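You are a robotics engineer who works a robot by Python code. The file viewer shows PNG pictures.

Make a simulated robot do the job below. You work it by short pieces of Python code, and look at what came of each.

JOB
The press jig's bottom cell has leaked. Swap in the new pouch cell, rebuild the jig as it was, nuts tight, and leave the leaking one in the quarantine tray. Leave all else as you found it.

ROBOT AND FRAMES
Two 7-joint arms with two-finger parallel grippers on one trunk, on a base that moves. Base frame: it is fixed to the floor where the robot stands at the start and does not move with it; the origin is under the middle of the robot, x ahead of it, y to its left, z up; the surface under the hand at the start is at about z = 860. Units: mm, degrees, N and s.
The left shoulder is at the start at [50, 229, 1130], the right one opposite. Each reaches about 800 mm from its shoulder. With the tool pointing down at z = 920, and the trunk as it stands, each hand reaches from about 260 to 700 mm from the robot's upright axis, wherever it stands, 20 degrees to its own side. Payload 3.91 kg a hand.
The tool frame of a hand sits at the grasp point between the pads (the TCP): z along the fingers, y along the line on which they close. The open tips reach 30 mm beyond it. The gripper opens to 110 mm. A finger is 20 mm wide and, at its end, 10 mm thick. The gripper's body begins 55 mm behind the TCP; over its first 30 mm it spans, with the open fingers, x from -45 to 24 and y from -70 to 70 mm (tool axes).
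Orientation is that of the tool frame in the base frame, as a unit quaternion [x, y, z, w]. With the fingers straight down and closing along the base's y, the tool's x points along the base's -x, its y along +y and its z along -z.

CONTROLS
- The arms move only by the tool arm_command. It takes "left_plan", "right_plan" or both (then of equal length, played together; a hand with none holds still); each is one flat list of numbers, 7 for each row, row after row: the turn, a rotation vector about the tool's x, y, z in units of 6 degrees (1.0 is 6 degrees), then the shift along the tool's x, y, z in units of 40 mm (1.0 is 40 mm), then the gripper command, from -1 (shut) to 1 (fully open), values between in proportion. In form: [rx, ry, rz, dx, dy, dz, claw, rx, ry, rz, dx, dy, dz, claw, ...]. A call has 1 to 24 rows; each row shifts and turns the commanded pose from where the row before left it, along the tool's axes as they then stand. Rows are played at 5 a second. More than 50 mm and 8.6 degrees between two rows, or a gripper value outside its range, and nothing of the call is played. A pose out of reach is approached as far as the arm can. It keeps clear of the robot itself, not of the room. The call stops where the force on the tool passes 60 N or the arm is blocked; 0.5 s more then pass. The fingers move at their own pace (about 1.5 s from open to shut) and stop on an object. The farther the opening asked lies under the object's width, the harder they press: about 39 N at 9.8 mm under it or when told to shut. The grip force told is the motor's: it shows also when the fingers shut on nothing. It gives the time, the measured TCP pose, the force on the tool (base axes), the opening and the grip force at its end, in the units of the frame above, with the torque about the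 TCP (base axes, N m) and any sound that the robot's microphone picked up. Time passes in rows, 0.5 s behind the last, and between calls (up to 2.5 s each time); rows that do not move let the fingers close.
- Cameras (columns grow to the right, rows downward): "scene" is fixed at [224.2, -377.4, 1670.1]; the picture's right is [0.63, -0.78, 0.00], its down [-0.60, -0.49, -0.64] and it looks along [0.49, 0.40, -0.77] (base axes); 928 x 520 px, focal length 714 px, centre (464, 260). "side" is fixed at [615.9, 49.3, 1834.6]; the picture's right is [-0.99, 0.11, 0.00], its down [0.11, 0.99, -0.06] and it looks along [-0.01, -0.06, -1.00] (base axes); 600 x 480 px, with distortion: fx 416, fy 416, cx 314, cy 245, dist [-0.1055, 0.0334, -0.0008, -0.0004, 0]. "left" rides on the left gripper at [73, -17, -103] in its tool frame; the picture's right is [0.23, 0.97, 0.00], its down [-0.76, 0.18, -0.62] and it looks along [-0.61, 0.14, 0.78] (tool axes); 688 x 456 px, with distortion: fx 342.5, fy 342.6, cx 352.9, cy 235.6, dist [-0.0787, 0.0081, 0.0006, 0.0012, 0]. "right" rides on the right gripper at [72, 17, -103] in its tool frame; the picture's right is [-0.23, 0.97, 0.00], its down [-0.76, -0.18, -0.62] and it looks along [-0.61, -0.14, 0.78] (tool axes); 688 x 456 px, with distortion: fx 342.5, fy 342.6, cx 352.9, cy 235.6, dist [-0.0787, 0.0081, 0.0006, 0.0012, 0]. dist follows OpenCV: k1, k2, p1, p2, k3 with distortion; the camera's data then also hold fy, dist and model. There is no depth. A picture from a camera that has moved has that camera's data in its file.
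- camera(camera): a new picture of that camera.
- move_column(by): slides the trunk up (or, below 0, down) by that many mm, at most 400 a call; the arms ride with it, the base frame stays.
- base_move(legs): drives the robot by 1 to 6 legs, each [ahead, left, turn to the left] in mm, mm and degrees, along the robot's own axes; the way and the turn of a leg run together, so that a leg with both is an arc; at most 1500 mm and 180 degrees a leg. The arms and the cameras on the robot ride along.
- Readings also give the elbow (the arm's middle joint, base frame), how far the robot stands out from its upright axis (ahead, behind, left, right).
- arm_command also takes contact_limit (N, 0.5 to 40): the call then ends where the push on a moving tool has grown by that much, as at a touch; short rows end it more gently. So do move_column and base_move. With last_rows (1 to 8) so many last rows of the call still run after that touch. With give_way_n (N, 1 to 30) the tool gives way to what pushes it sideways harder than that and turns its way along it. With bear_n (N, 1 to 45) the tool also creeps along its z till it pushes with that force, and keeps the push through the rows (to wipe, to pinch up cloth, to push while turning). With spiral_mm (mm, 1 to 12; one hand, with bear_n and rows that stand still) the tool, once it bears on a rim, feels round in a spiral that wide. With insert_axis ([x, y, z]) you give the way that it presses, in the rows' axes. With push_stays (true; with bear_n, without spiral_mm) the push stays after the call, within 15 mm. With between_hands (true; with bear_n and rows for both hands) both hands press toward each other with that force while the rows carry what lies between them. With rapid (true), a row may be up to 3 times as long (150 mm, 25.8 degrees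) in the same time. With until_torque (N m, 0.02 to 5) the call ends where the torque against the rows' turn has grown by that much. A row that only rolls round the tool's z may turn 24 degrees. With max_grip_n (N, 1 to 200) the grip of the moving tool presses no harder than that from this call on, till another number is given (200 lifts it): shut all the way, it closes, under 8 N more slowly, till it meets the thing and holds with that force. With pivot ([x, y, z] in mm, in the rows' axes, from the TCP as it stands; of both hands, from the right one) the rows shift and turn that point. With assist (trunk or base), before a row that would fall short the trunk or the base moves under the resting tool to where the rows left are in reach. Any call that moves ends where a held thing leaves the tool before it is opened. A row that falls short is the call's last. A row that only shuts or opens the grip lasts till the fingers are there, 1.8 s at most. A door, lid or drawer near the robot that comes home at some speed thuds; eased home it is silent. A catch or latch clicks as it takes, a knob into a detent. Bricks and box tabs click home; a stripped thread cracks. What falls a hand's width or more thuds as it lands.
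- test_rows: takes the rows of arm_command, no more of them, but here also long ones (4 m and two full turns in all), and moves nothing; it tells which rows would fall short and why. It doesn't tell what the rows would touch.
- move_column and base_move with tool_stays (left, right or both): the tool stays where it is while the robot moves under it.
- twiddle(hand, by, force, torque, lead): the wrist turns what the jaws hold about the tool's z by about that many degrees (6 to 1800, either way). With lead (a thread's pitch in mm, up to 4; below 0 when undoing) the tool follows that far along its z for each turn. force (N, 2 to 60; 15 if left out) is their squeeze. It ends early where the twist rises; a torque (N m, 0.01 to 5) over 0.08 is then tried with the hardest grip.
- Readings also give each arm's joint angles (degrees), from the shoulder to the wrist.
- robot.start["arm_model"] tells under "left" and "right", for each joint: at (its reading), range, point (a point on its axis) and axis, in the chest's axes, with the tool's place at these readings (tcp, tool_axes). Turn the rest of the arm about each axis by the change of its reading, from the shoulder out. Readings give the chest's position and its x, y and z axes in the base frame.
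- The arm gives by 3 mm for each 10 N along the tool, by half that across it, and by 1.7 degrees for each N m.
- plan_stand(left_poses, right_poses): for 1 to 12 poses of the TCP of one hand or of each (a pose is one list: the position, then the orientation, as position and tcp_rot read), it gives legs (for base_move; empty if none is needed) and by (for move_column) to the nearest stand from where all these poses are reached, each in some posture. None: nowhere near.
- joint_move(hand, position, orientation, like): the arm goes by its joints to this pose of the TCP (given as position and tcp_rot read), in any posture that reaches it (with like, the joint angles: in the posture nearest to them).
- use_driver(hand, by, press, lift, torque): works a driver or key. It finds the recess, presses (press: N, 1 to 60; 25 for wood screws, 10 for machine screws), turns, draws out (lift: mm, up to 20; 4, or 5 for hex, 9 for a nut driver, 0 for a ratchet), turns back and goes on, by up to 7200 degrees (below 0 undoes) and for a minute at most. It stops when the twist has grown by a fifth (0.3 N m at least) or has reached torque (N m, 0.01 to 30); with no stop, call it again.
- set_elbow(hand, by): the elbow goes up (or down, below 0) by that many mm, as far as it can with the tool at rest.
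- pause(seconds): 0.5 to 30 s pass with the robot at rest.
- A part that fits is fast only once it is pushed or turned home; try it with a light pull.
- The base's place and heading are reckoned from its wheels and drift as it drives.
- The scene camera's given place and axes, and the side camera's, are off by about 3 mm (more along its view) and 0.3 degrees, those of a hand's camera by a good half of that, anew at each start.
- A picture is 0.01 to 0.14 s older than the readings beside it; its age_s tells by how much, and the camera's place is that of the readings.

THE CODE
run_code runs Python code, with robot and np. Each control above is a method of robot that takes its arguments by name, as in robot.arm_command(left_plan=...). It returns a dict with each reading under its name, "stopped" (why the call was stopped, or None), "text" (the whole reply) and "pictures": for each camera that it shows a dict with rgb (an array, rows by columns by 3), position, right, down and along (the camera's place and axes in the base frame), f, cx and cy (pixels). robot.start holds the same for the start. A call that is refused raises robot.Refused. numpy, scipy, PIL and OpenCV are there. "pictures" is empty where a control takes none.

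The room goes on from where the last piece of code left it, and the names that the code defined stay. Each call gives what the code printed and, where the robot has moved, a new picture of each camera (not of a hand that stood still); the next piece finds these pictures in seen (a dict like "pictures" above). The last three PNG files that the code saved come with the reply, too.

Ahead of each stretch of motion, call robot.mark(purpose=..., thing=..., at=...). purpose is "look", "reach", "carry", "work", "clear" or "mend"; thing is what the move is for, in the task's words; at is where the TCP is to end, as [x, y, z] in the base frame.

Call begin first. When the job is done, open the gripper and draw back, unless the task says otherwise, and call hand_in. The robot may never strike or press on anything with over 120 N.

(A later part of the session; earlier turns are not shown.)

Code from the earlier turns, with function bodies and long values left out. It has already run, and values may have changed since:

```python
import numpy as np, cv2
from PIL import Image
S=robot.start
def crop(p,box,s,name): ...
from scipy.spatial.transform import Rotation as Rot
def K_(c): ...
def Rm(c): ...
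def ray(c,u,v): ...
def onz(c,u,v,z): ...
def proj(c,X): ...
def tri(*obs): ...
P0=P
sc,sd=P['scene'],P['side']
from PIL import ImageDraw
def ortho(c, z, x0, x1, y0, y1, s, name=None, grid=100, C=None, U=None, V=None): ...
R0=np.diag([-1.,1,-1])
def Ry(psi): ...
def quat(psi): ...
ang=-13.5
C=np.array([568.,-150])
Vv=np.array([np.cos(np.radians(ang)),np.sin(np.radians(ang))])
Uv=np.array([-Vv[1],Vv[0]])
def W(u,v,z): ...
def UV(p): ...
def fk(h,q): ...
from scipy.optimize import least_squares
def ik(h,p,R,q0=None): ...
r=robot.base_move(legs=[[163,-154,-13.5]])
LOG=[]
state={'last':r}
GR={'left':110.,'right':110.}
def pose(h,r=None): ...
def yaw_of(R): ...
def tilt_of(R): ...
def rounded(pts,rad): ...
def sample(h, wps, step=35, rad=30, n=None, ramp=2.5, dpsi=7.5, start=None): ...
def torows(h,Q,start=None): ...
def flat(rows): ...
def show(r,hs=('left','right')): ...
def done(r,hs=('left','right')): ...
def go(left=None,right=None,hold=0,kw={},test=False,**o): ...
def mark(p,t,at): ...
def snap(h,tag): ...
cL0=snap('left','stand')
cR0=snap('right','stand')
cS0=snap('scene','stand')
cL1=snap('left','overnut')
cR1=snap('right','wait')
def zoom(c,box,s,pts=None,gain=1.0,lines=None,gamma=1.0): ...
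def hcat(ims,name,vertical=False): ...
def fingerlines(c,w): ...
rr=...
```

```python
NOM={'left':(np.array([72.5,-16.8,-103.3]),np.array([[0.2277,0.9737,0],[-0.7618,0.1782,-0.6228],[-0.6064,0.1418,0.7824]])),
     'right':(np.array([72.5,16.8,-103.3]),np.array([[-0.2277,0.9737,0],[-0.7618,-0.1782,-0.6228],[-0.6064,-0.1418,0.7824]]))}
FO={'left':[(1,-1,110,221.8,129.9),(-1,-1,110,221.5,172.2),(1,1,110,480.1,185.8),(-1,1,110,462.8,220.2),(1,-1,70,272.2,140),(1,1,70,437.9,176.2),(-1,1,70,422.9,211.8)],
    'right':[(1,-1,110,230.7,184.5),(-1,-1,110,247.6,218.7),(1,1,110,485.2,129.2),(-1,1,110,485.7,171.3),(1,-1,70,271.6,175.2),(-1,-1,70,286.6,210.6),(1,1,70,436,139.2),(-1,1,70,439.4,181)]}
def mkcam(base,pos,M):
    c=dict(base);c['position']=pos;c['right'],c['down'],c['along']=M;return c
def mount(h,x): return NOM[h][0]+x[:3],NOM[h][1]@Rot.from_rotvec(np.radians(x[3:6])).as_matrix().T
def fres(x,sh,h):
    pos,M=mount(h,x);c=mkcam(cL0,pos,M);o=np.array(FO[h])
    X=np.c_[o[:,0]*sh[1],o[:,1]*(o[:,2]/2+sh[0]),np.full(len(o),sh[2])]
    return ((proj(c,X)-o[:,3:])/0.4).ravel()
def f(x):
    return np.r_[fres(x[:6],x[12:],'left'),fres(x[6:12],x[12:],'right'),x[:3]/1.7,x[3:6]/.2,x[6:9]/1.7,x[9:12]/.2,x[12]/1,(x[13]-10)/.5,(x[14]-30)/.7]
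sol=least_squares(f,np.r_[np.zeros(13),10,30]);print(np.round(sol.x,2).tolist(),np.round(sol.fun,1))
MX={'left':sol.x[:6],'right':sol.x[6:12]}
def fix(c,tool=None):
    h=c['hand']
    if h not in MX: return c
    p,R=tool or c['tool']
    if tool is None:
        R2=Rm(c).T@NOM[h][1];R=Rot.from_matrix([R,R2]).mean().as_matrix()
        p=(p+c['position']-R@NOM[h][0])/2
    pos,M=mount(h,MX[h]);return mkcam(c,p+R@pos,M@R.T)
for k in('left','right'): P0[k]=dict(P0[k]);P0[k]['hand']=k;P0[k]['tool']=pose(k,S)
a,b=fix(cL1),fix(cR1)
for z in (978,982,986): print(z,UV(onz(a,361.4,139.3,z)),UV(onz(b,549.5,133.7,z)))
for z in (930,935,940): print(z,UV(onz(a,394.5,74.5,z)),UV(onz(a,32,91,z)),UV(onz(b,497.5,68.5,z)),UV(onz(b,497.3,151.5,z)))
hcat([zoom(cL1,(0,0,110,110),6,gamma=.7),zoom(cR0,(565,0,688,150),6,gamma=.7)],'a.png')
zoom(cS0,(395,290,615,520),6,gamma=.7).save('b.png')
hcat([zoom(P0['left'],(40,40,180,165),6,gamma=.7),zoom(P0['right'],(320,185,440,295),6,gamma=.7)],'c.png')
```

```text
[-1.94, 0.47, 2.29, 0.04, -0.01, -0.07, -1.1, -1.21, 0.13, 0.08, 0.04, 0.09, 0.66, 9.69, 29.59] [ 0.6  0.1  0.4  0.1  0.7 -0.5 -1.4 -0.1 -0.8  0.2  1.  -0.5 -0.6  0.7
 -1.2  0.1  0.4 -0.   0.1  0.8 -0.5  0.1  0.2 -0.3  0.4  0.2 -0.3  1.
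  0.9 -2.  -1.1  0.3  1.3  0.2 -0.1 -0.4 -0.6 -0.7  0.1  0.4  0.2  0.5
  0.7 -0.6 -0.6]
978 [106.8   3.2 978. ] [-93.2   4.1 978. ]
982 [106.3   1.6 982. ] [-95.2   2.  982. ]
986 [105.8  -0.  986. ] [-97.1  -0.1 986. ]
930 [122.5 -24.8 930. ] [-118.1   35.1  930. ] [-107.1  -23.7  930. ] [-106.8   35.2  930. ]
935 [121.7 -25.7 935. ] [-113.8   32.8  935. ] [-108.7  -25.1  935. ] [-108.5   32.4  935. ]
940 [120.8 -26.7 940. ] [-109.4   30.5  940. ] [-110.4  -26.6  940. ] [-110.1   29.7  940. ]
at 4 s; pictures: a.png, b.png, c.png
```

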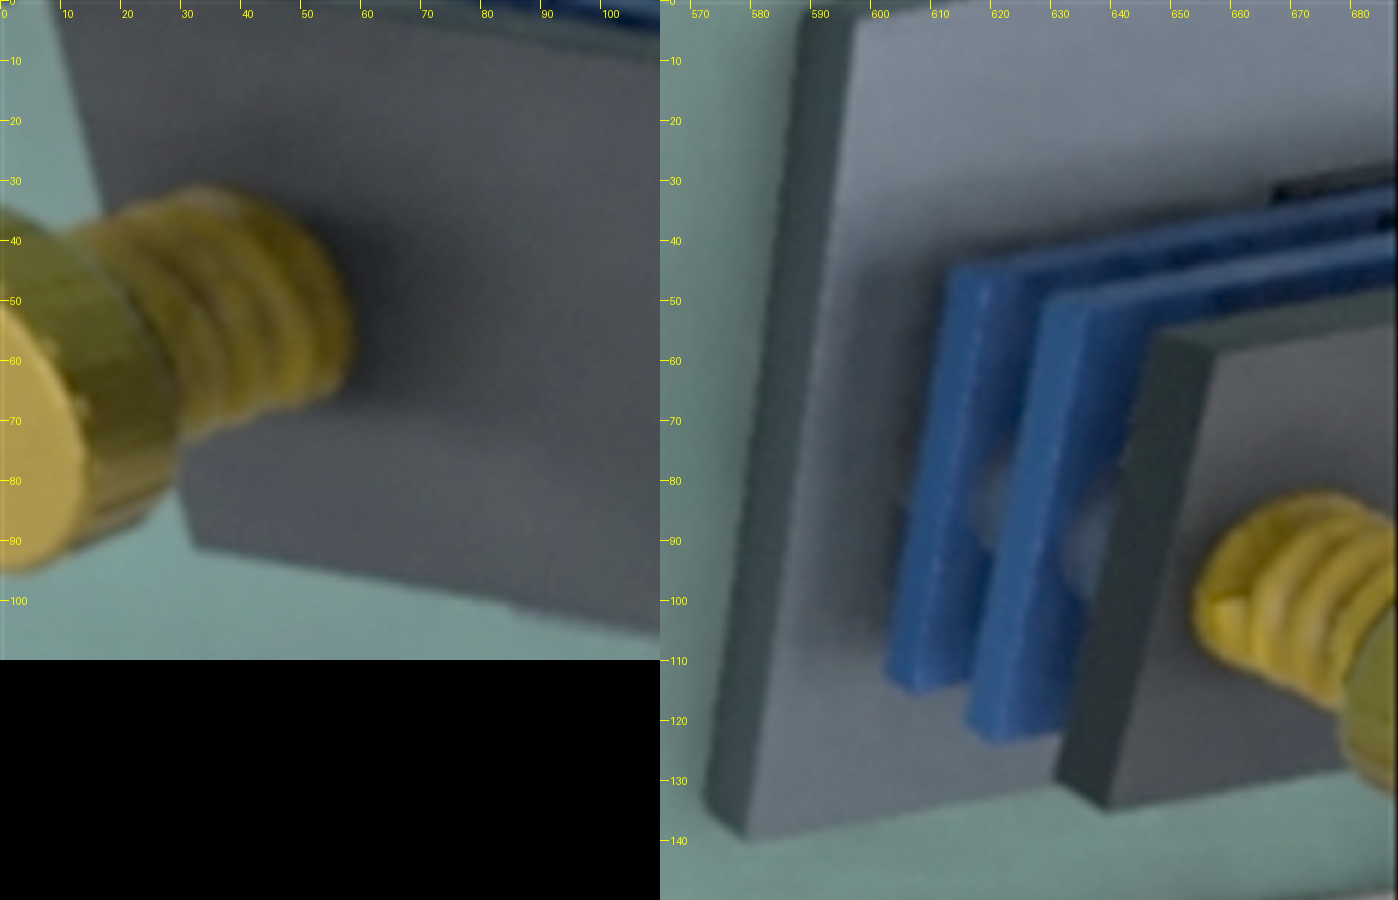

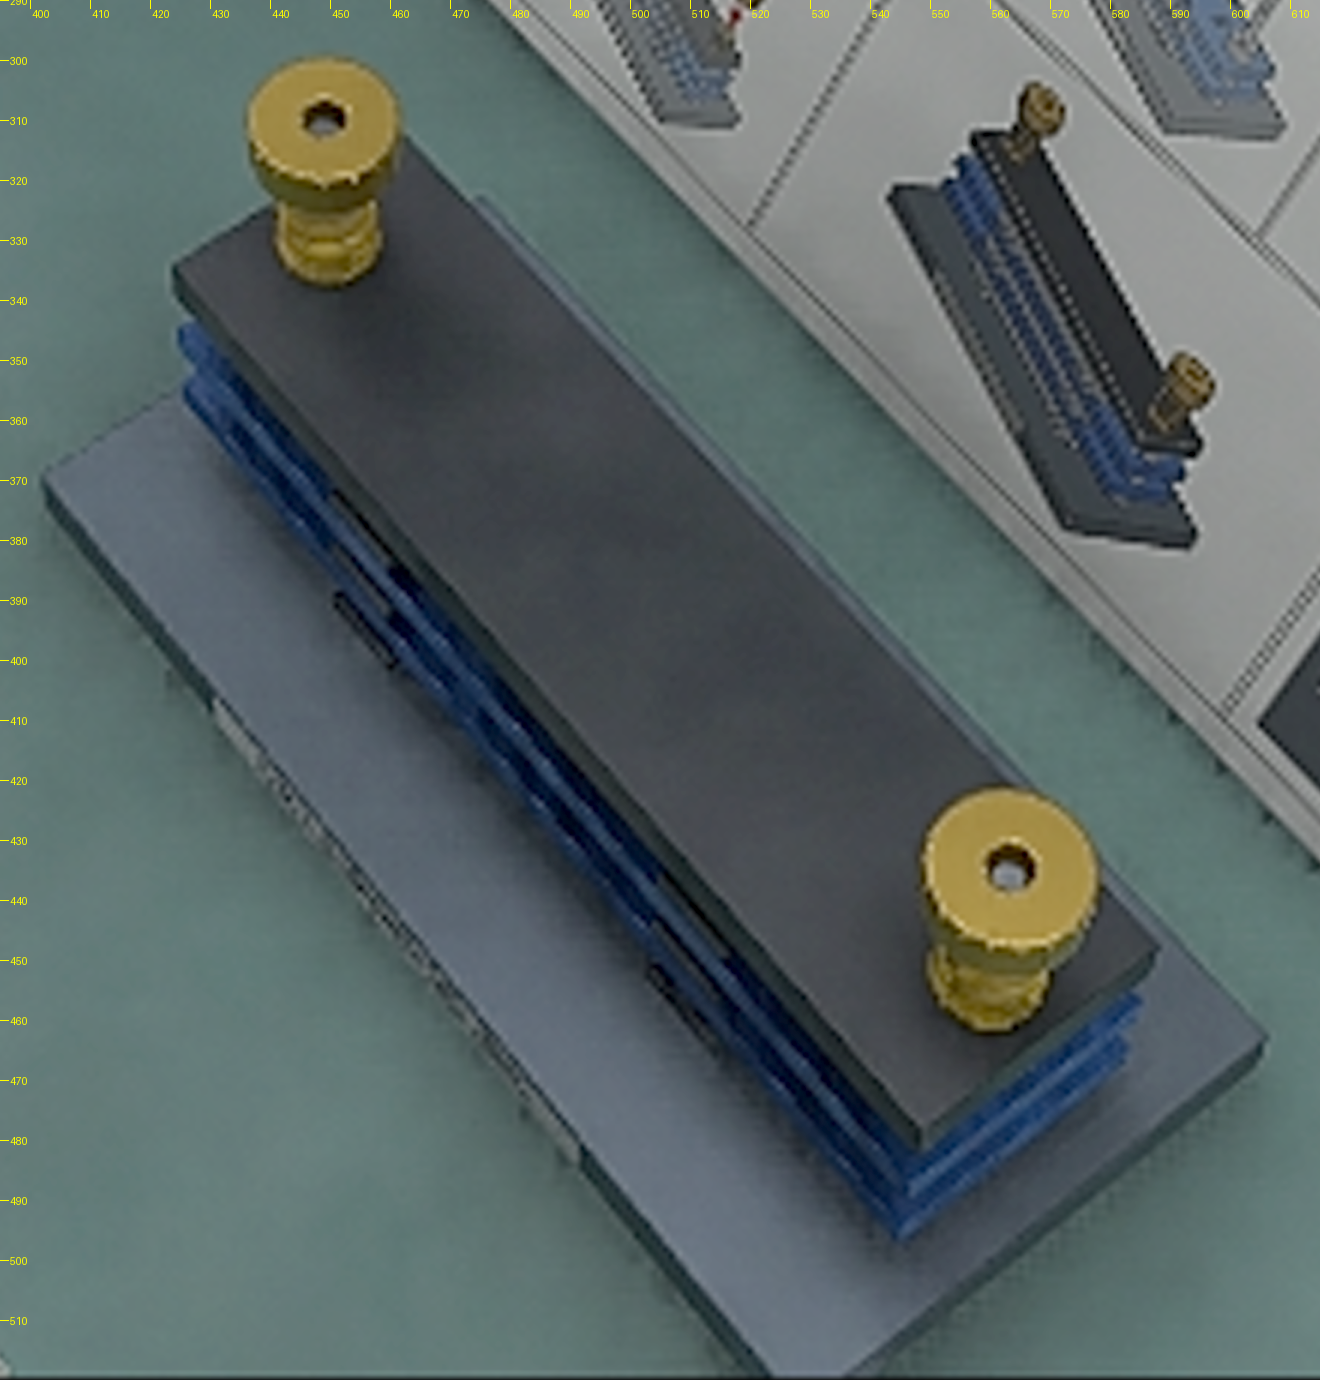

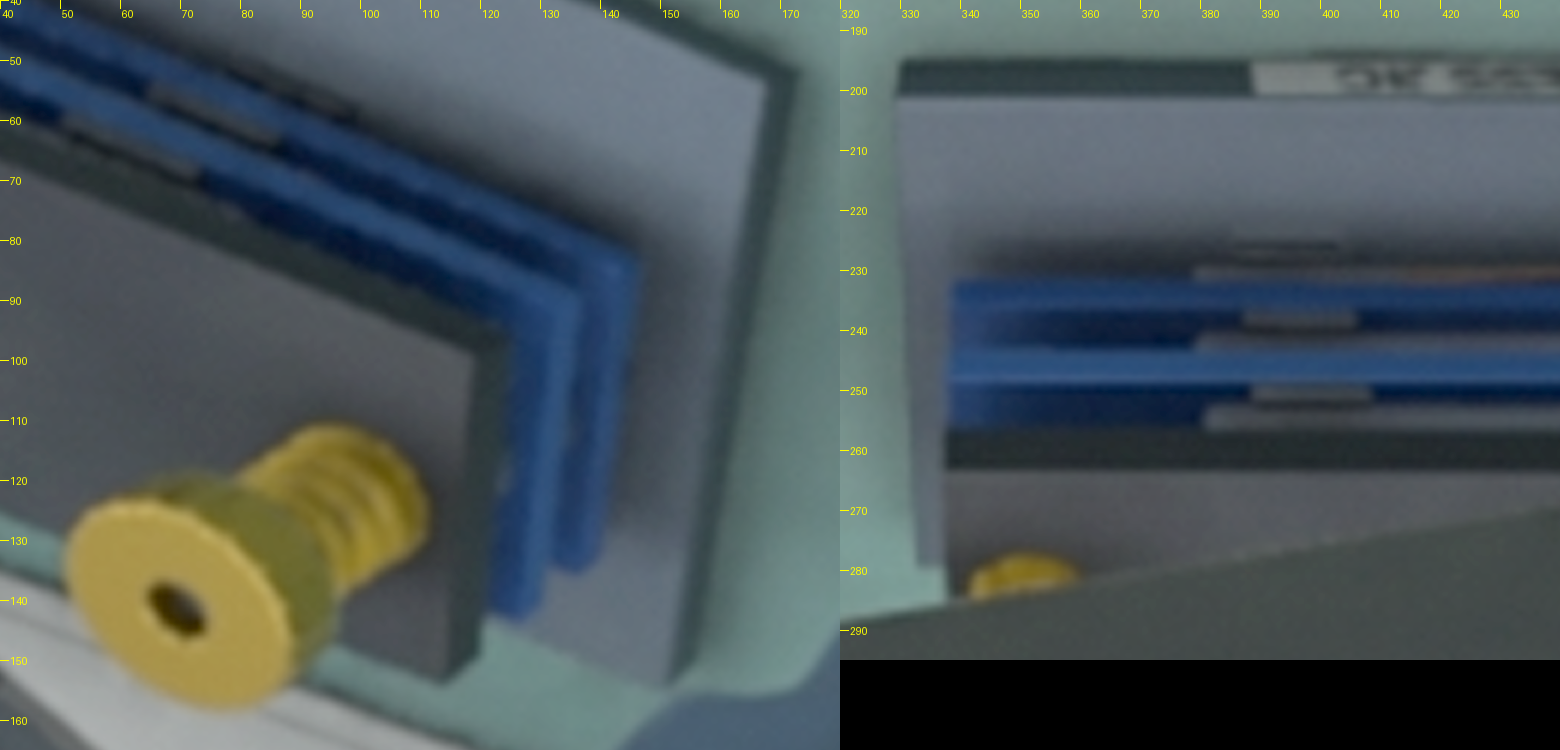

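```python
names=['u','v','yaw','bL','bW','z0','zb','pL','pW','tL','tW','z1b','z1t','z2b','z2t','ztb','ztt','zn','sp']
x0=np.array([6,2,0,125,60,860,872,115,28,115,28,885,893,906,914,927,939,983,100.])
def pt(J,k,su,sv):
    L,Wd={'z0':('bL','bW'),'zb':('bL','bW'),'ztb':('tL','tW'),'ztt':('tL','tW')}.get(k,('pL','pW'))
    a,b=(su*J['sp'],0) if k=='zn' else (su*J[L],sv*J[Wd])
    return JW(a,b,J[k],J)
def JW(a,b,z,J_=None):
    J_=J_ or J;t=np.radians(J_['yaw'])
    return W(J_['u']+a*np.cos(t)+b*np.sin(t),J_['v']-a*np.sin(t)+b*np.cos(t),z)
OB=[(fix(cL1),.5,.1,[('zn',1,0,361.4,139.3),('ztt',1,-1,394.5,74.5),('ztt',-1,1,32,91.3),('zb',1,-1,410.2,12)]),
(fix(cR1),.5,.1,[('zn',-1,0,549.5,133.7),('ztt',-1,-1,497.5,68.3),('ztb',-1,-1,492,63.5),('ztt',-1,1,497.3,151.7),('ztb',-1,1,492.3,146),('zb',-1,-1,453.5,7.8),('z0',-1,-1,449.8,5.8),('z1b',-1,-1,474,52),('z2b',-1,-1,482,57.5)]),
(fix(cR0),.5,.1,[('zb',-1,-1,597.5,2.7),('zb',-1,1,580,140.3),('z0',-1,1,572,134),('z1b',-1,-1,613.5,44),('z1t',-1,1,607.7,116),('z1b',-1,1,602.5,112.3),('z2b',-1,-1,629.3,49),('z2t',-1,1,621.5,124.3),('z2b',-1,1,615.7,120),('ztb',-1,-1,647,55),('ztt',-1,-1,657.7,59),('ztb',-1,1,630.7,130),('ztt',-1,1,639.5,135.5)]),
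(sc,6,.4,[('zn',1,0,449,309.7),('zn',-1,0,563.5,434.6),('ztt',1,-1,423.5,334.5),('ztt',-1,-1,548.3,477.5),('ztt',-1,1,588.5,448),('zb',1,-1,401.8,369.8),('zb',-1,1,606.5,463),('zb',1,1,475.3,322.7),('z1b',-1,-1,545,496.5)]),
(fix(P0['left']),[5,5,.5],[.1,.1,.4],[('zn',1,0,69.6,141.7),('ztt',1,-1,119,99),('ztt',1,1,113.7,154.3),('ztb',1,-1,124.5,95.5),('ztb',1,1,119.7,149),('zb',1,-1,167.5,54),('z0',1,-1,173,52),('zb',1,1,151.3,154.5),('z1b',1,-1,146.5,82),('z2b',1,-1,136.7,88)]),
(fix(P0['right']),[5,5,.5],[.1,.1,.4],[('z0',-1,-1,330,195),('zb',-1,-1,329.3,201.2),('zb',-1,1,332.8,279.3),('z1b',-1,-1,338.5,232),('z1t',-1,-1,338.5,236.5),('z2b',-1,-1,338.3,243.3),('z2t',-1,-1,338.3,248.5),('ztb',-1,-1,337.7,256.7),('ztt',-1,-1,337.5,263.3)]),
(sd,6,.4,[('zn',1,0,321,217.5),('zn',-1,0,333,124.5)])]
def adj(c,d): return mkcam(c,c['position']+d[:3],Rm(c)@Rot.from_rotvec(np.radians(d[3:])).as_matrix().T)
def fj(x):
    J=dict(zip(names,x));res=[]
    for i,(c,sp,sr,ob) in enumerate(OB):
        d=x[len(names)+6*i:][:6];cc=adj(c,d)
        res+=[((proj(cc,[pt(J,*o[:3]) for o in ob])-np.array([o[3:] for o in ob]))/.5).ravel(),d[:3]/np.array(sp),d[3:]/np.array(sr)]
    return np.concatenate(res)
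def fitj():
    global J,solj
    solj=least_squares(fj,np.r_[x0,np.zeros(6*len(OB))]);J=dict(zip(names,solj.x))
    sig=np.sqrt(np.diag(np.linalg.inv(solj.jac.T@solj.jac)))
    print({k:'%.2f+-%.2f'%(J[k],s) for k,s in zip(names,sig)},np.sqrt(np.mean(solj.fun**2)))
    print(np.round(solj.x[len(names):].reshape(-1,6),2).tolist())
fitj()
scA=adj(sc,solj.x[len(names)+18:][:6])
def circ(c,ctr,rad): return proj(c,[ctr+rad*np.array([np.cos(t),np.sin(t),0]) for t in np.linspace(0,2*np.pi,49)])
def nutl(c,s): return [circ(c,JW(s*J['sp'],0,J['zn']-dz),rad) for dz,rad in [(0,15),(12,15),(J['zn']-J['ztt'],10)]]
a=adj(OB[0][0],solj.x[len(names):][:6]);b=adj(OB[1][0],solj.x[len(names)+6:][:6])
hcat([zoom(a,(0,10,80,110),7,lines=nutl(a,-1),gamma=.7),zoom(b,(495,80,585,170),7,lines=nutl(b,-1),gamma=.7),zoom(scA,(540,410,590,470),8,lines=nutl(scA,-1),gamma=.7)],'a.png')
```

```text
{'u': '5.50+-0.51', 'v': '1.47+-0.49', 'yaw': '0.19+-0.09', 'bL': '124.79+-0.35', 'bW': '59.29+-0.21', 'z0': '861.59+-1.16', 'zb': '874.90+-1.01', 'pL': '114.97+-0.35', 'pW': '28.68+-0.16', 'tL': '115.10+-0.31', 'tW': '28.57+-0.13', 'z1b': '887.99+-1.01', 'z1t': '896.62+-1.06', 'z2b': '907.70+-0.95', 'z2t': '916.40+-0.98', 'ztb': '928.71+-0.83', 'ztt': '939.51+-0.76', 'zn': '982.58+-0.73', 'sp': '100.47+-0.30'} 0.6003384545100642
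[[-0.23, -0.13, -0.26, 0.03, 0.02, -0.0], [0.05, 0.2, 0.21, 0.04, 0.0, 0.02], [0.14, -0.14, 0.06, -0.03, -0.02, -0.11], [1.46, -0.67, 0.06, 0.38, 0.04, 0.35], [0.21, 4.06, -0.1, 0.03, -0.03, 0.12], [1.98, 1.24, 0.06, 0.04, -0.01, 0.16], [1.92, 4.0, 4.28, 0.12, -0.09, 0.09]]
at 4 s; pictures: a.png
```

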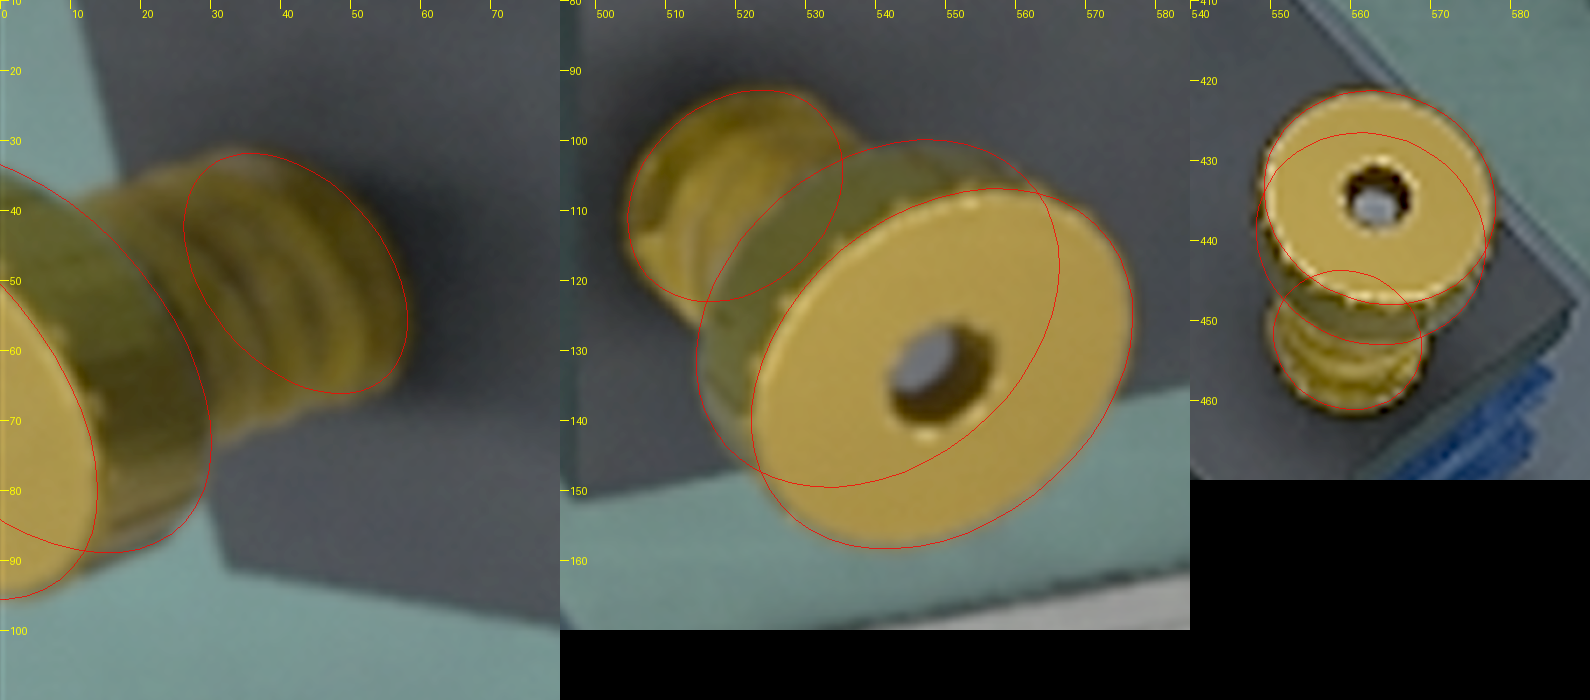

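```python
PSI=ang+0.2
EST={}
def meas(h,r):
    p,R=pose(h,r);c=r['pictures'].get(h)
    if c is not None:
        R2=Rm(c).T@NOM[h][1];R=Rot.from_matrix([R,R2]).mean().as_matrix()
        p=(p+c['position']-R@NOM[h][0])/2
    return p,R
for h in('left','right'): EST[h]=meas(h,state['last'])
def blend(a,b,w): return a[0]*(1-w)+b[0]*w,Rot.from_matrix([a[1],b[1]]).mean(weights=[1-w,w]).as_matrix()
def go(left=None,right=None,hold=0,kw={},test=False,w=None,**o):
    pl={h:x for h,x in (('left',left),('right',right)) if x}
    n=max(len(sample(h,x,start=EST[h],**o)) for h,x in pl.items())
    o2=dict(o);o2['n']=n
    rows={h:torows(h,sample(h,x,start=EST[h],**o2),start=EST[h]) for h,x in pl.items()}
    for h in rows: rows[h]+=[[0]*6+[rows[h][-1][6]]]*hold
    n+=hold
    if test:
        print(n,robot.test_rows(**{h+'_plan':flat(rows[h][:24]) for h in rows})['text']);return
    for i in range(0,n,24):
        r=robot.arm_command(**{h+'_plan':flat(rows[h][i:i+24]) for h in rows},**kw)
        if r['stopped']: break
    done(r,tuple(pl))
    for h in pl:
        GR[h]=pl[h][-1][2];tg=(np.array(pl[h][-1][0],float),Ry(pl[h][-1][1]));m=meas(h,r)
        print('  ',h,'rows',n,'meas-target',UV(m[0])-UV(tg[0]),'tcp-target',UV(pose(h,r)[0])-UV(tg[0]),'rot',np.round(np.degrees(Rot.from_matrix(m[1]@tg[1].T).as_rotvec()),2).tolist())
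        ww=w if w is not None else (1 if r['stopped'] else .4 if np.linalg.norm(tg[0]-EST[h][0])<100 else .7)
        EST[h]=blend(tg,m,ww)
    return r
def toolcam(h):
    pos,M=mount(h,MX[h]);return mkcam(cL0,pos,M)
def camE(c):
    return fix(c,EST[c['hand']])
NL=JW(100.3,0,0)[:2];NR=JW(-100.3,0,0)[:2]
def at(xy,z): return np.array([xy[0],xy[1],z],float)
cL1e=camE(cL1);cR1e=camE(cR1)
mark('reach','left nut',at(NL,999.5))
r=go(left=[(at(NL,1030),PSI,46),(at(NL,999.5),PSI,44)],step=20)
cL2=camE(snap('left','atnut'))
zoom(cL2,(280,100,430,250),6,lines=[circ(cL2,at(NL,J['zn']),15),circ(cL2,at(NL,J['zn']),4.3)],gamma=.7).save('a.png')
```

```text
t 5.5 stopped: None
  left uvz [105.1  -0.  998. ] psi -13.4 tilt [-0.28, -0.43] F [0.2, -0.5, -1.0] T [0.0, 0.02, 0.01] w 44.7 g 0.0 q [98.5, 55.7, -89.3, 114.8, -82.0, 94.7, -120.4]
  > left joints allow a turn about the tool's z of: [50.0, -290.0]
   left rows 6 meas-target [-0.7 -1.2 -1.5] tcp-target [-0.7 -1.2 -1.5] rot [-0.43, 0.28, -0.14]
at 5 s; pictures: scene, left, side, a.png
```

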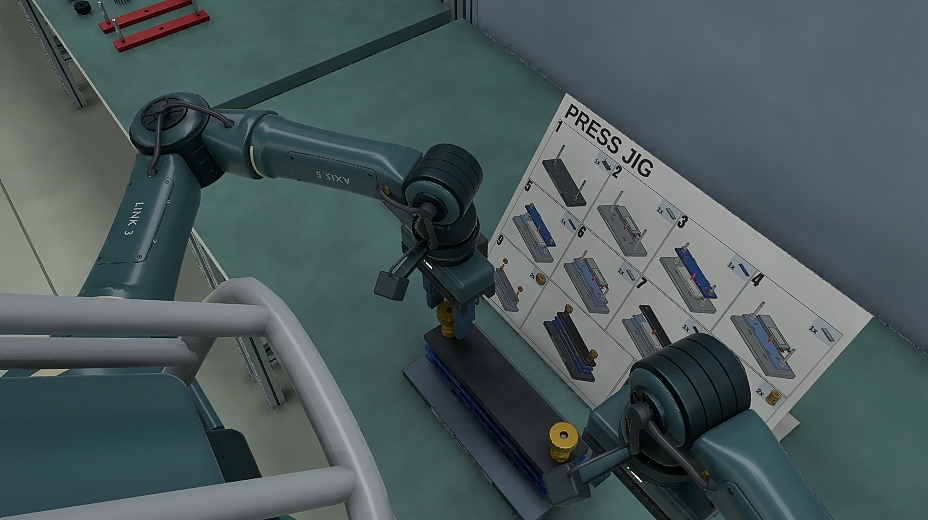

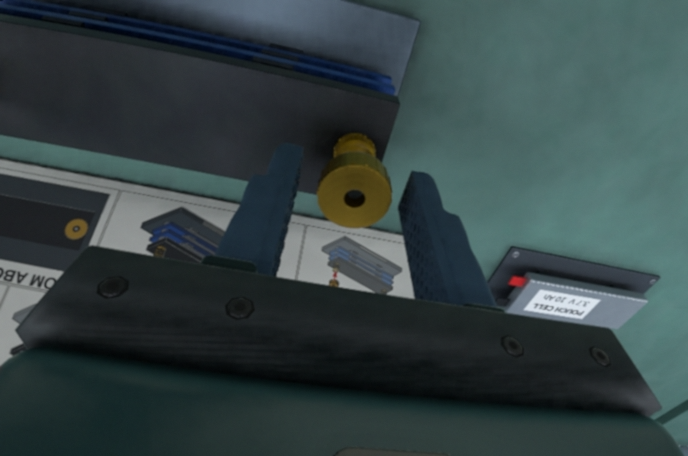

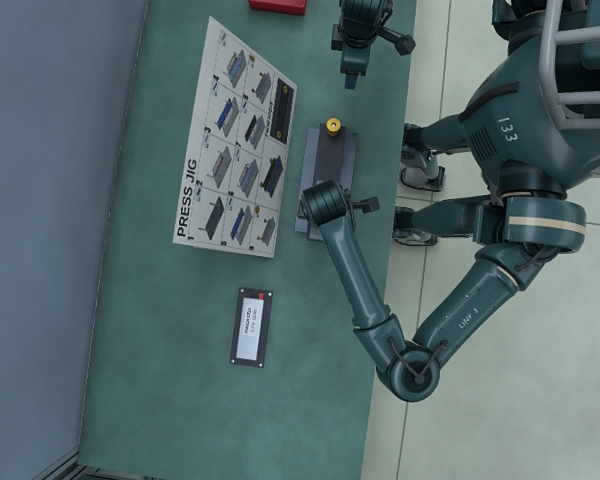

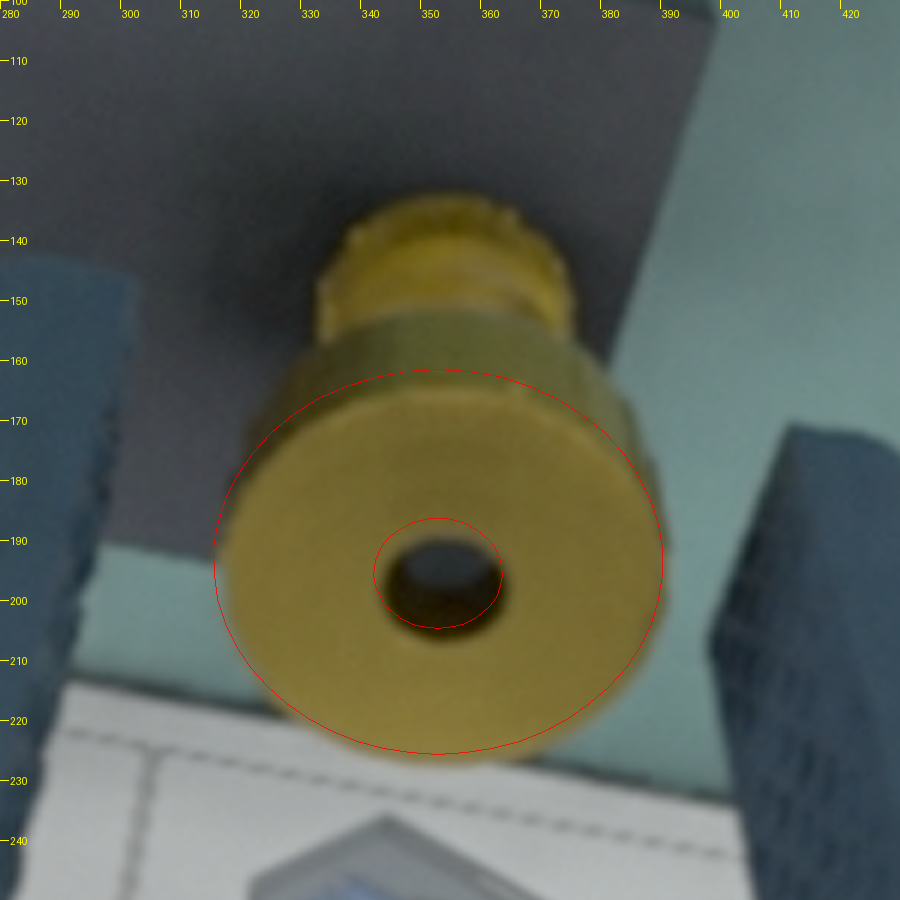

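```python
raw=LOG[-1]
def camtool(c):
    h=c['hand'];R2=Rm(c).T@NOM[h][1];return c['position']-R2@NOM[h][0],R2
for c in (cL1,raw):
    p,R=camtool(c);print(UV(p),np.round(tilt_of(R),2).tolist(),yaw_of(R),'| tcp',UV(c['tool'][0]),np.round(tilt_of(c['tool'][1]),2).tolist())
print(r['pictures'].keys(), r['chest position'],r['chest axes'])
hcat([zoom(raw,(380,0,440,120),8,gamma=.7),zoom(raw,(480,230,680,340),5,gamma=.7)],'a.png')
ortho(fix(raw),J['ztt'],-50,50,-60,150,6,'b.png',grid=10,C=C,U=Uv,V=Vv)
```

```text
[ 101.3   -0.1 1059.6] [0.15, 0.2] -13.363701103343864 | tcp [ 100.1    0.3 1060.1] [0.14, 0.21]
[106.5   1.6 999.1] [-0.23, -0.33] -13.41220743633262 | tcp [105.1  -0.  998. ] [-0.28, -0.43]
dict_keys([]) [145.1, -171.2, 1131.7] [[0.9725, -0.2331, 0.0], [0.2331, 0.9725, 0.0], [0.0, 0.0, 1.0]]
at 5 s; pictures: a.png, b.png
```

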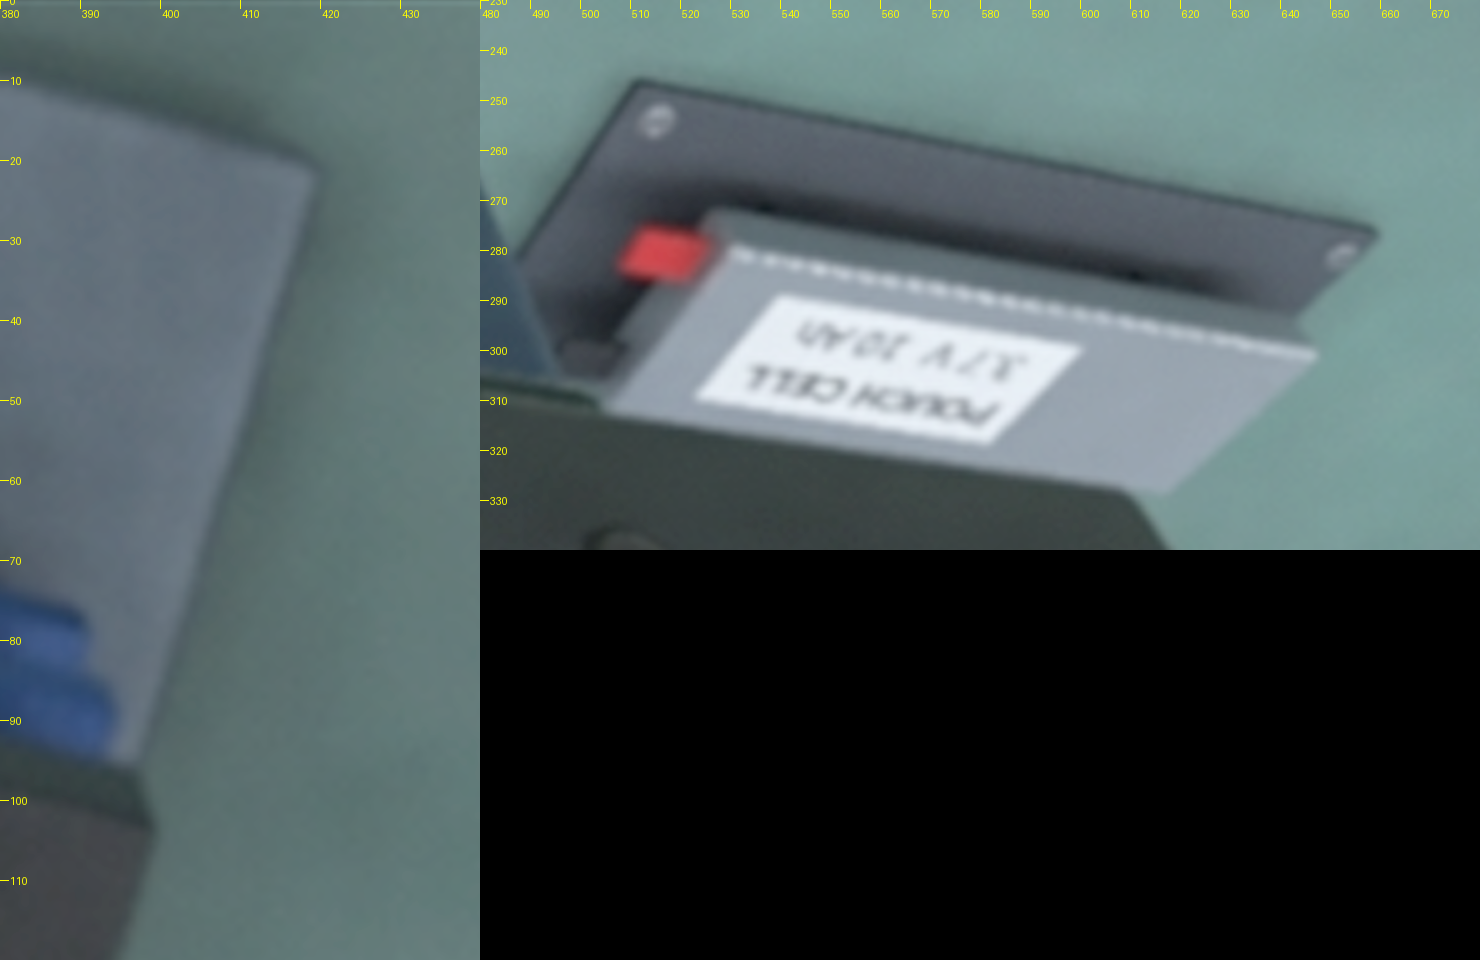

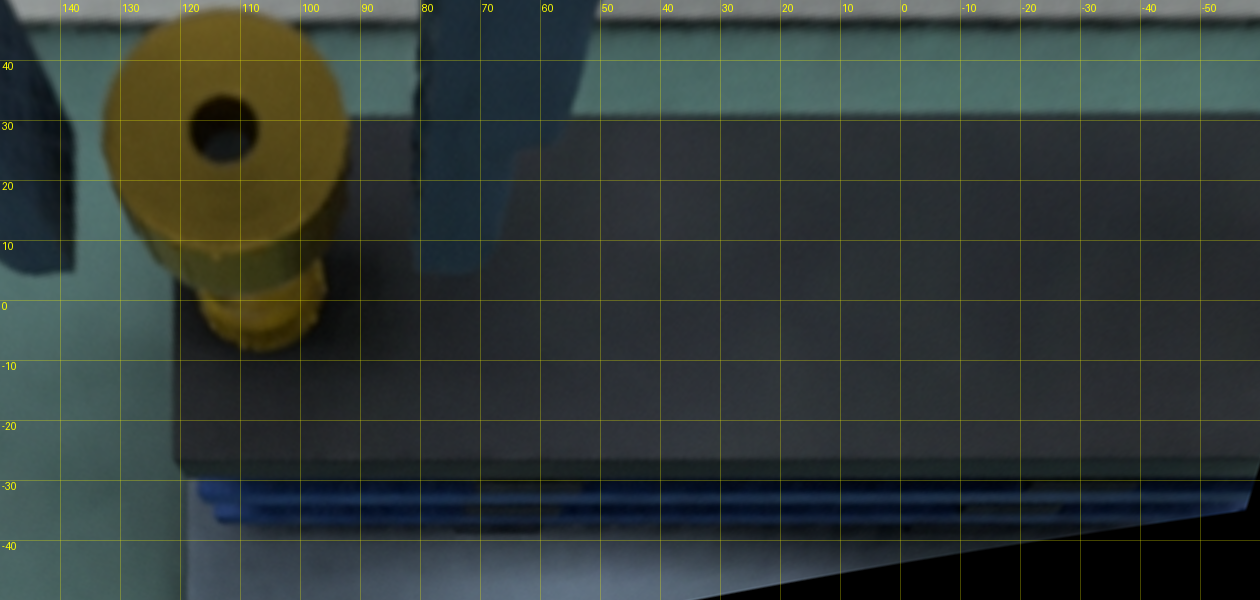

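```python
def camfix(c):
    h=c['hand'];p2,R=camtool(c);p=(p2+c['tool'][0])/2
    return fix(c,(p,R))
def tool_of(cc,h):
    pos,M=mount(h,MX[h]);R=Rm(cc).T@M;return cc['position']-R@pos,R
for i,c in enumerate((cL1,cR1,cR0)): OB[i]=(camfix(c),.6,.07,OB[i][3])
OB.append((camfix(raw),.6,.07,[('zn',1,0,354.3,198.3),('ztt',1,-1,399.5,103.7),('zb',1,-1,420.3,21.3)]))
fitj()
def fitted(i): return adj(OB[i][0],solj.x[len(names)+6*(i%len(OB)):][:6])
p,R=tool_of(fitted(-1),'left');print('tool',UV(p),'nut in tool',R.T@(pt(J,'zn',1,0)-p),'nut',UV(pt(J,'zn',1,0)))
```

```text
{'u': '5.73+-0.39', 'v': '1.70+-0.41', 'yaw': '0.20+-0.08', 'bL': '124.83+-0.30', 'bW': '59.33+-0.19', 'z0': '861.65+-1.02', 'zb': '874.91+-0.87', 'pL': '115.00+-0.31', 'pW': '28.70+-0.15', 'tL': '115.12+-0.27', 'tW': '28.58+-0.12', 'z1b': '887.99+-0.89', 'z1t': '896.64+-0.94', 'z2b': '907.69+-0.83', 'z2t': '916.42+-0.88', 'ztb': '928.69+-0.72', 'ztt': '939.52+-0.65', 'zn': '982.62+-0.59', 'sp': '100.52+-0.26'} 0.5915211089293032
[[-0.1, 0.06, -0.24, 0.03, -0.0, -0.01], [0.23, 0.3, 0.34, 0.02, -0.01, 0.01], [0.33, -0.24, 0.15, -0.01, -0.01, -0.07], [1.58, -0.61, 0.28, 0.38, 0.04, 0.35], [0.42, 4.25, -0.08, 0.03, -0.03, 0.14], [2.23, 1.36, 0.07, 0.04, -0.01, 0.17], [2.07, 4.16, 4.51, 0.13, -0.1, 0.1], [-0.53, -0.24, -0.29, -0.01, 0.02, -0.0]]
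tool [105.4   0.3 998.2] nut in tool [-1.1  1.  15.6] nut [106.3   1.3 982.6]
at 5 s; pictures: none, as the robot has not moved
```

```python
NL=pt(J,'zn',1,0)[:2];NR=pt(J,'zn',-1,0)[:2]
EST['left']=(p,R)
def meas(h,r):
    c=robot.camera(camera=h)['pictures'][h];c=dict(c);c['hand']=h
    p2,R2=camtool(c);p,R=pose(h,r)
    return (p+p2)/2,R2
def rows_(h,rows,**kw):
    r=robot.arm_command(**{h+'_plan':flat(rows)},**kw);return done(r,(h,))
def grip(h,w,hold=2,**kw):
    GR[h]=w;return rows_(h,[[0]*6+[w/55-1]]*(1+hold),**kw)
go(left=[(at(NL,999.2),PSI,36)],step=20)
grip('left',0)
mark('work','left nut',at(NL,999.2))
r=rows_('left',[[0,0,-.5,0,0,0,-1]]*4+[[0]*6+[-1]]*2)
```

```text
t 6.3 stopped: None
  left uvz [ 105.2    1.6 1000.9] psi -13.4 tilt [0.34, -0.04] F [0.9, 0.3, -0.3] T [0.02, -0.01, 0.0] w 35.6 g 0.2 q [101.3, 55.5, -91.7, 114.7, -81.2, 94.1, -120.5]
  > left joints allow a turn about the tool's z of: [50.0, -290.0]
   left rows 1 meas-target [ 0.2 -0.3  1.6] tcp-target [-1.1  0.2  1.7] rot [-0.04, -0.37, -0.06]
t 7.5 stopped: None
  left uvz [ 105.3    1.6 1000.8] psi -13.4 tilt [0.34, -0.04] F [0.2, 0.0, -0.6] T [-0.01, -0.02, -0.01] w 28.9 g 39.1 q [101.3, 55.5, -91.7, 114.7, -81.2, 94.1, -120.5]
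  > left joints allow a turn about the tool's z of: [50.0, -290.0]
t 8.8 stopped: None
  left uvz [ 105.3    1.6 1000.8] psi -1.1 tilt [0.34, -0.12] F [-0.9, 2.9, 3.2] T [-0.05, 0.0, -0.14] w 28.9 g 39.1 q [101.3, 55.4, -91.7, 114.6, -81.2, 94.2, -108.4]
  > left joints allow a turn about the tool's z of: [60.0, -280.0]
at 9 s; pictures: scene, left, side
```

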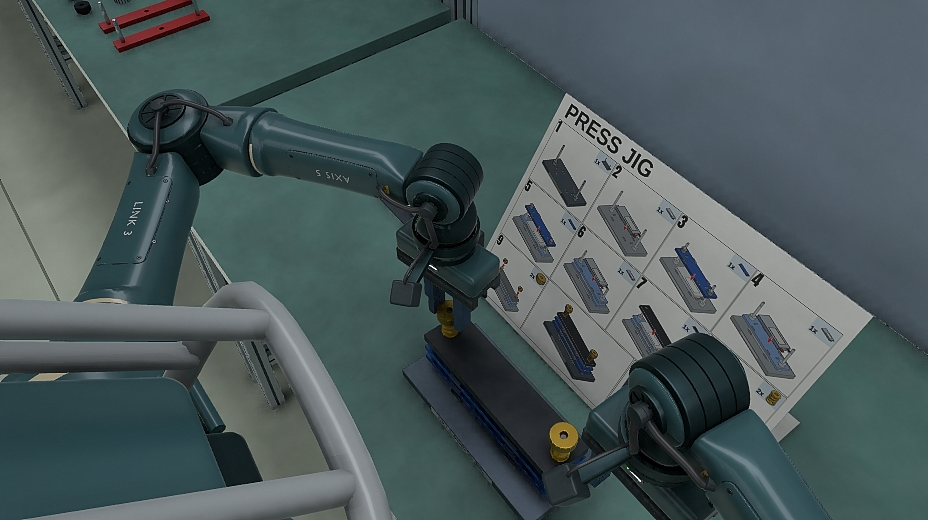

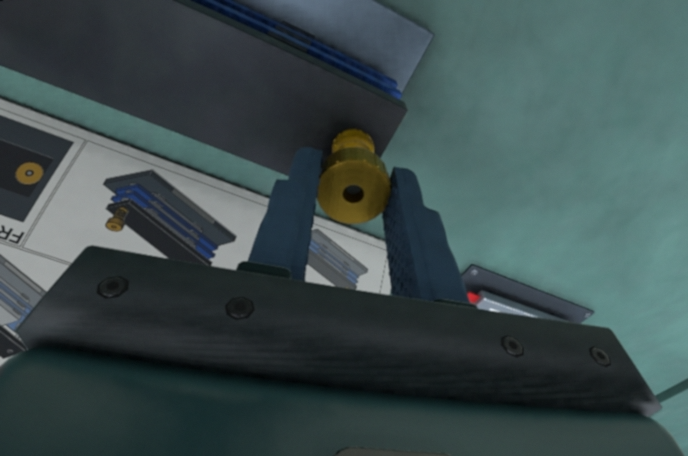

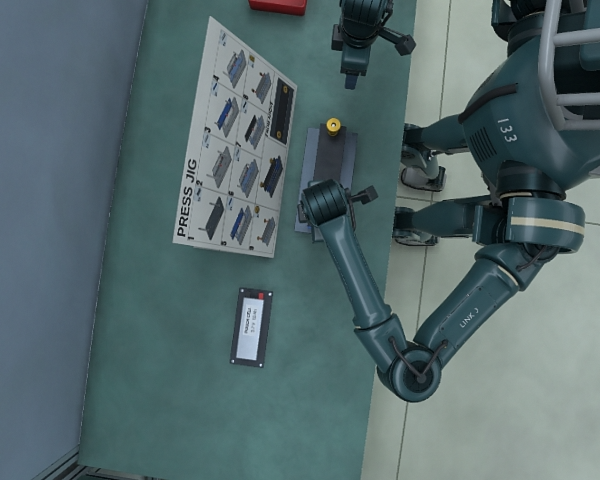

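```python
cL3=snap('left','cracked')
r=done(robot.twiddle(hand='left',by=-1440,force=25,lead=-1.25),('left',))
cL4=snap('left','tw1');cS=snap('scene','tw1')
hcat([zoom(cL3,(290,110,420,240),5,gamma=.7),zoom(cL4,(290,110,420,240),5,gamma=.7)],'a.png')
```

```text
t 70.7 stopped: None
  left uvz [ 105.9    1.2 1003.6] psi -101.2 tilt [-0.63, 0.22] F [0.5, -0.9, 0.1] T [0.0, -0.04, 0.02] w 45.2 g 0.0 q [76.5, 51.8, -62.0, 114.2, -90.1, 109.5, 152.8]
  > fingers rolled: -980.0
  > strokes: 6
at 71 s; pictures: scene, left, side, a.png
```

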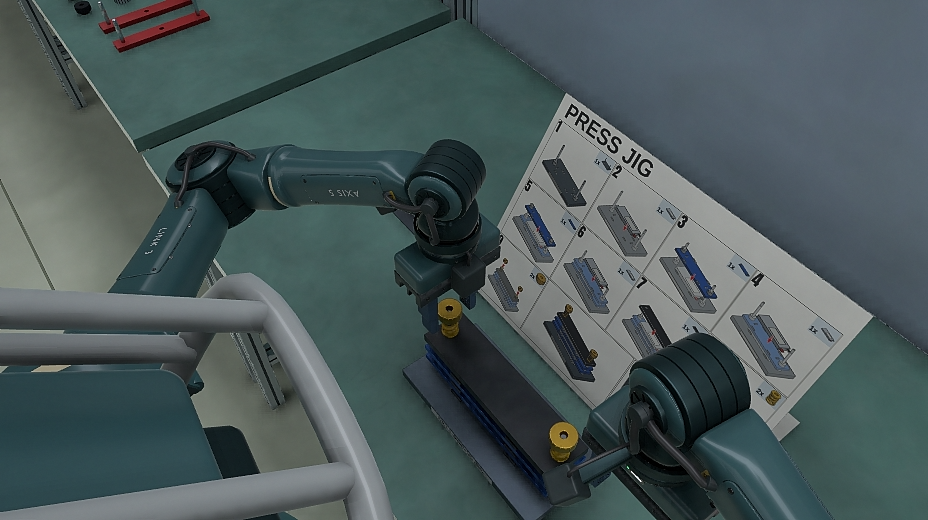

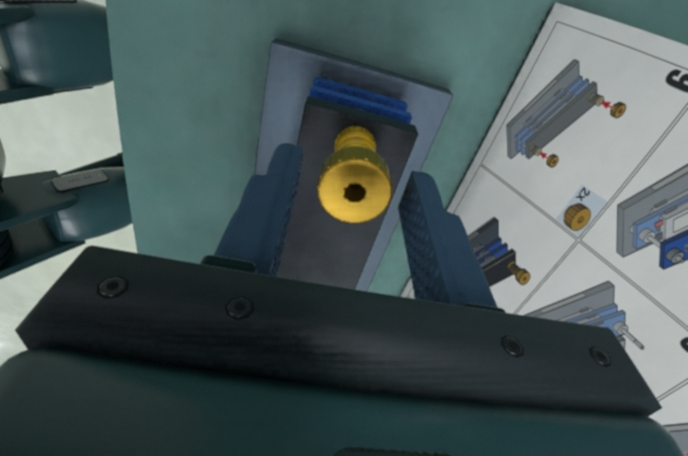

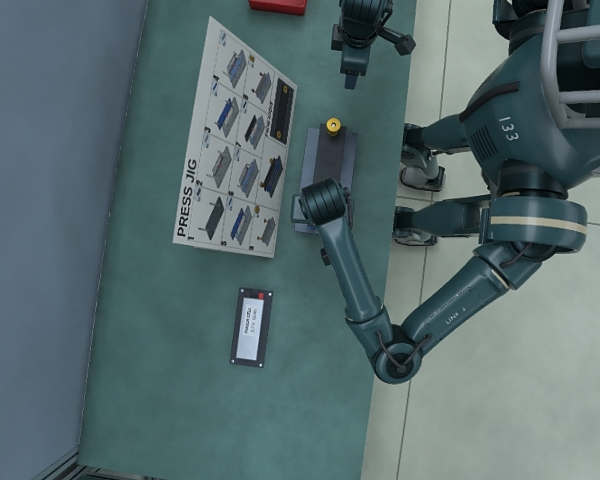

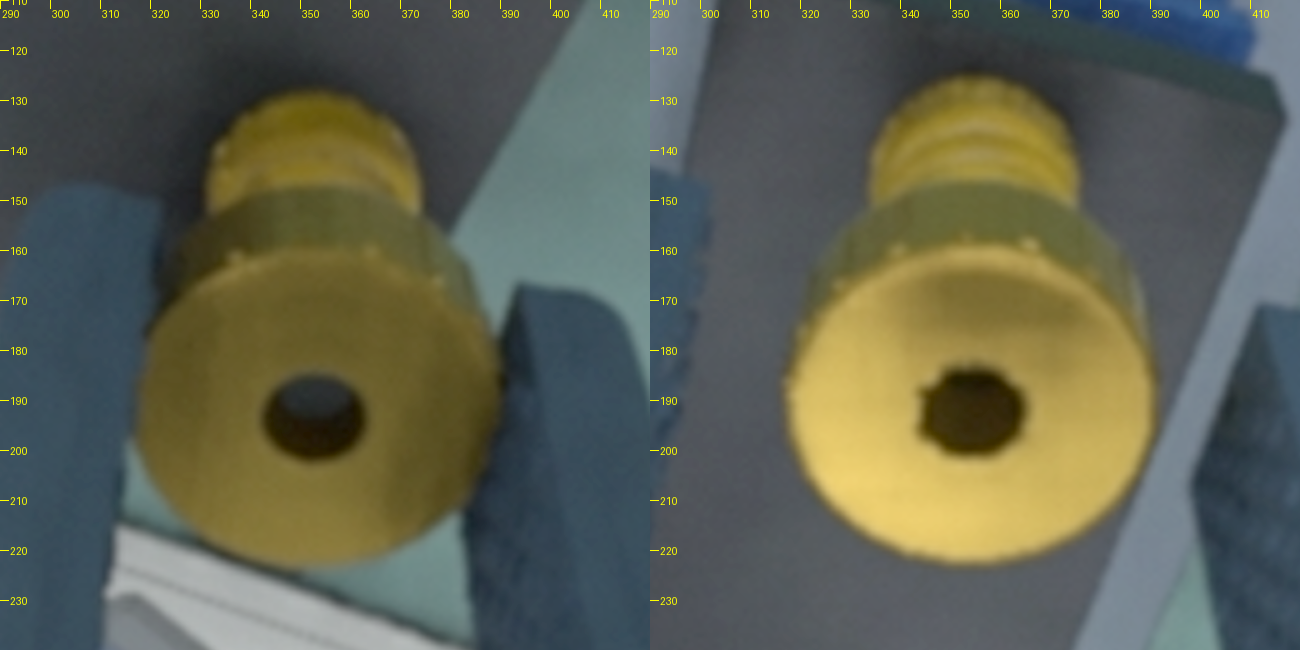

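```python
TURN={'left':-992}
cS1=cS
r=done(robot.twiddle(hand='left',by=-1800,force=15,lead=-1.25),('left',))
cL4=snap('left','tw2');cS=snap('scene','tw2')
hcat([zoom(x,(420,280,480,350),7,gamma=.7) for x in (cS0,cS1,cS)]+[zoom(cL4,(290,110,420,240),3.8,gamma=.7)],'a.png')
```

```text
t 137.0 stopped: None
  left uvz [ 106.3    1.6 1006.1] psi 173.5 tilt [-0.69, 0.04] F [-0.9, 1.3, -0.2] T [0.04, 0.01, 0.03] w 45.4 g 0.1 q [82.2, 52.9, -67.3, 113.7, -87.0, 107.1, 67.3]
  > fingers rolled: -634.0
  > strokes: 6
at 137 s; pictures: scene, left, side, a.png
```

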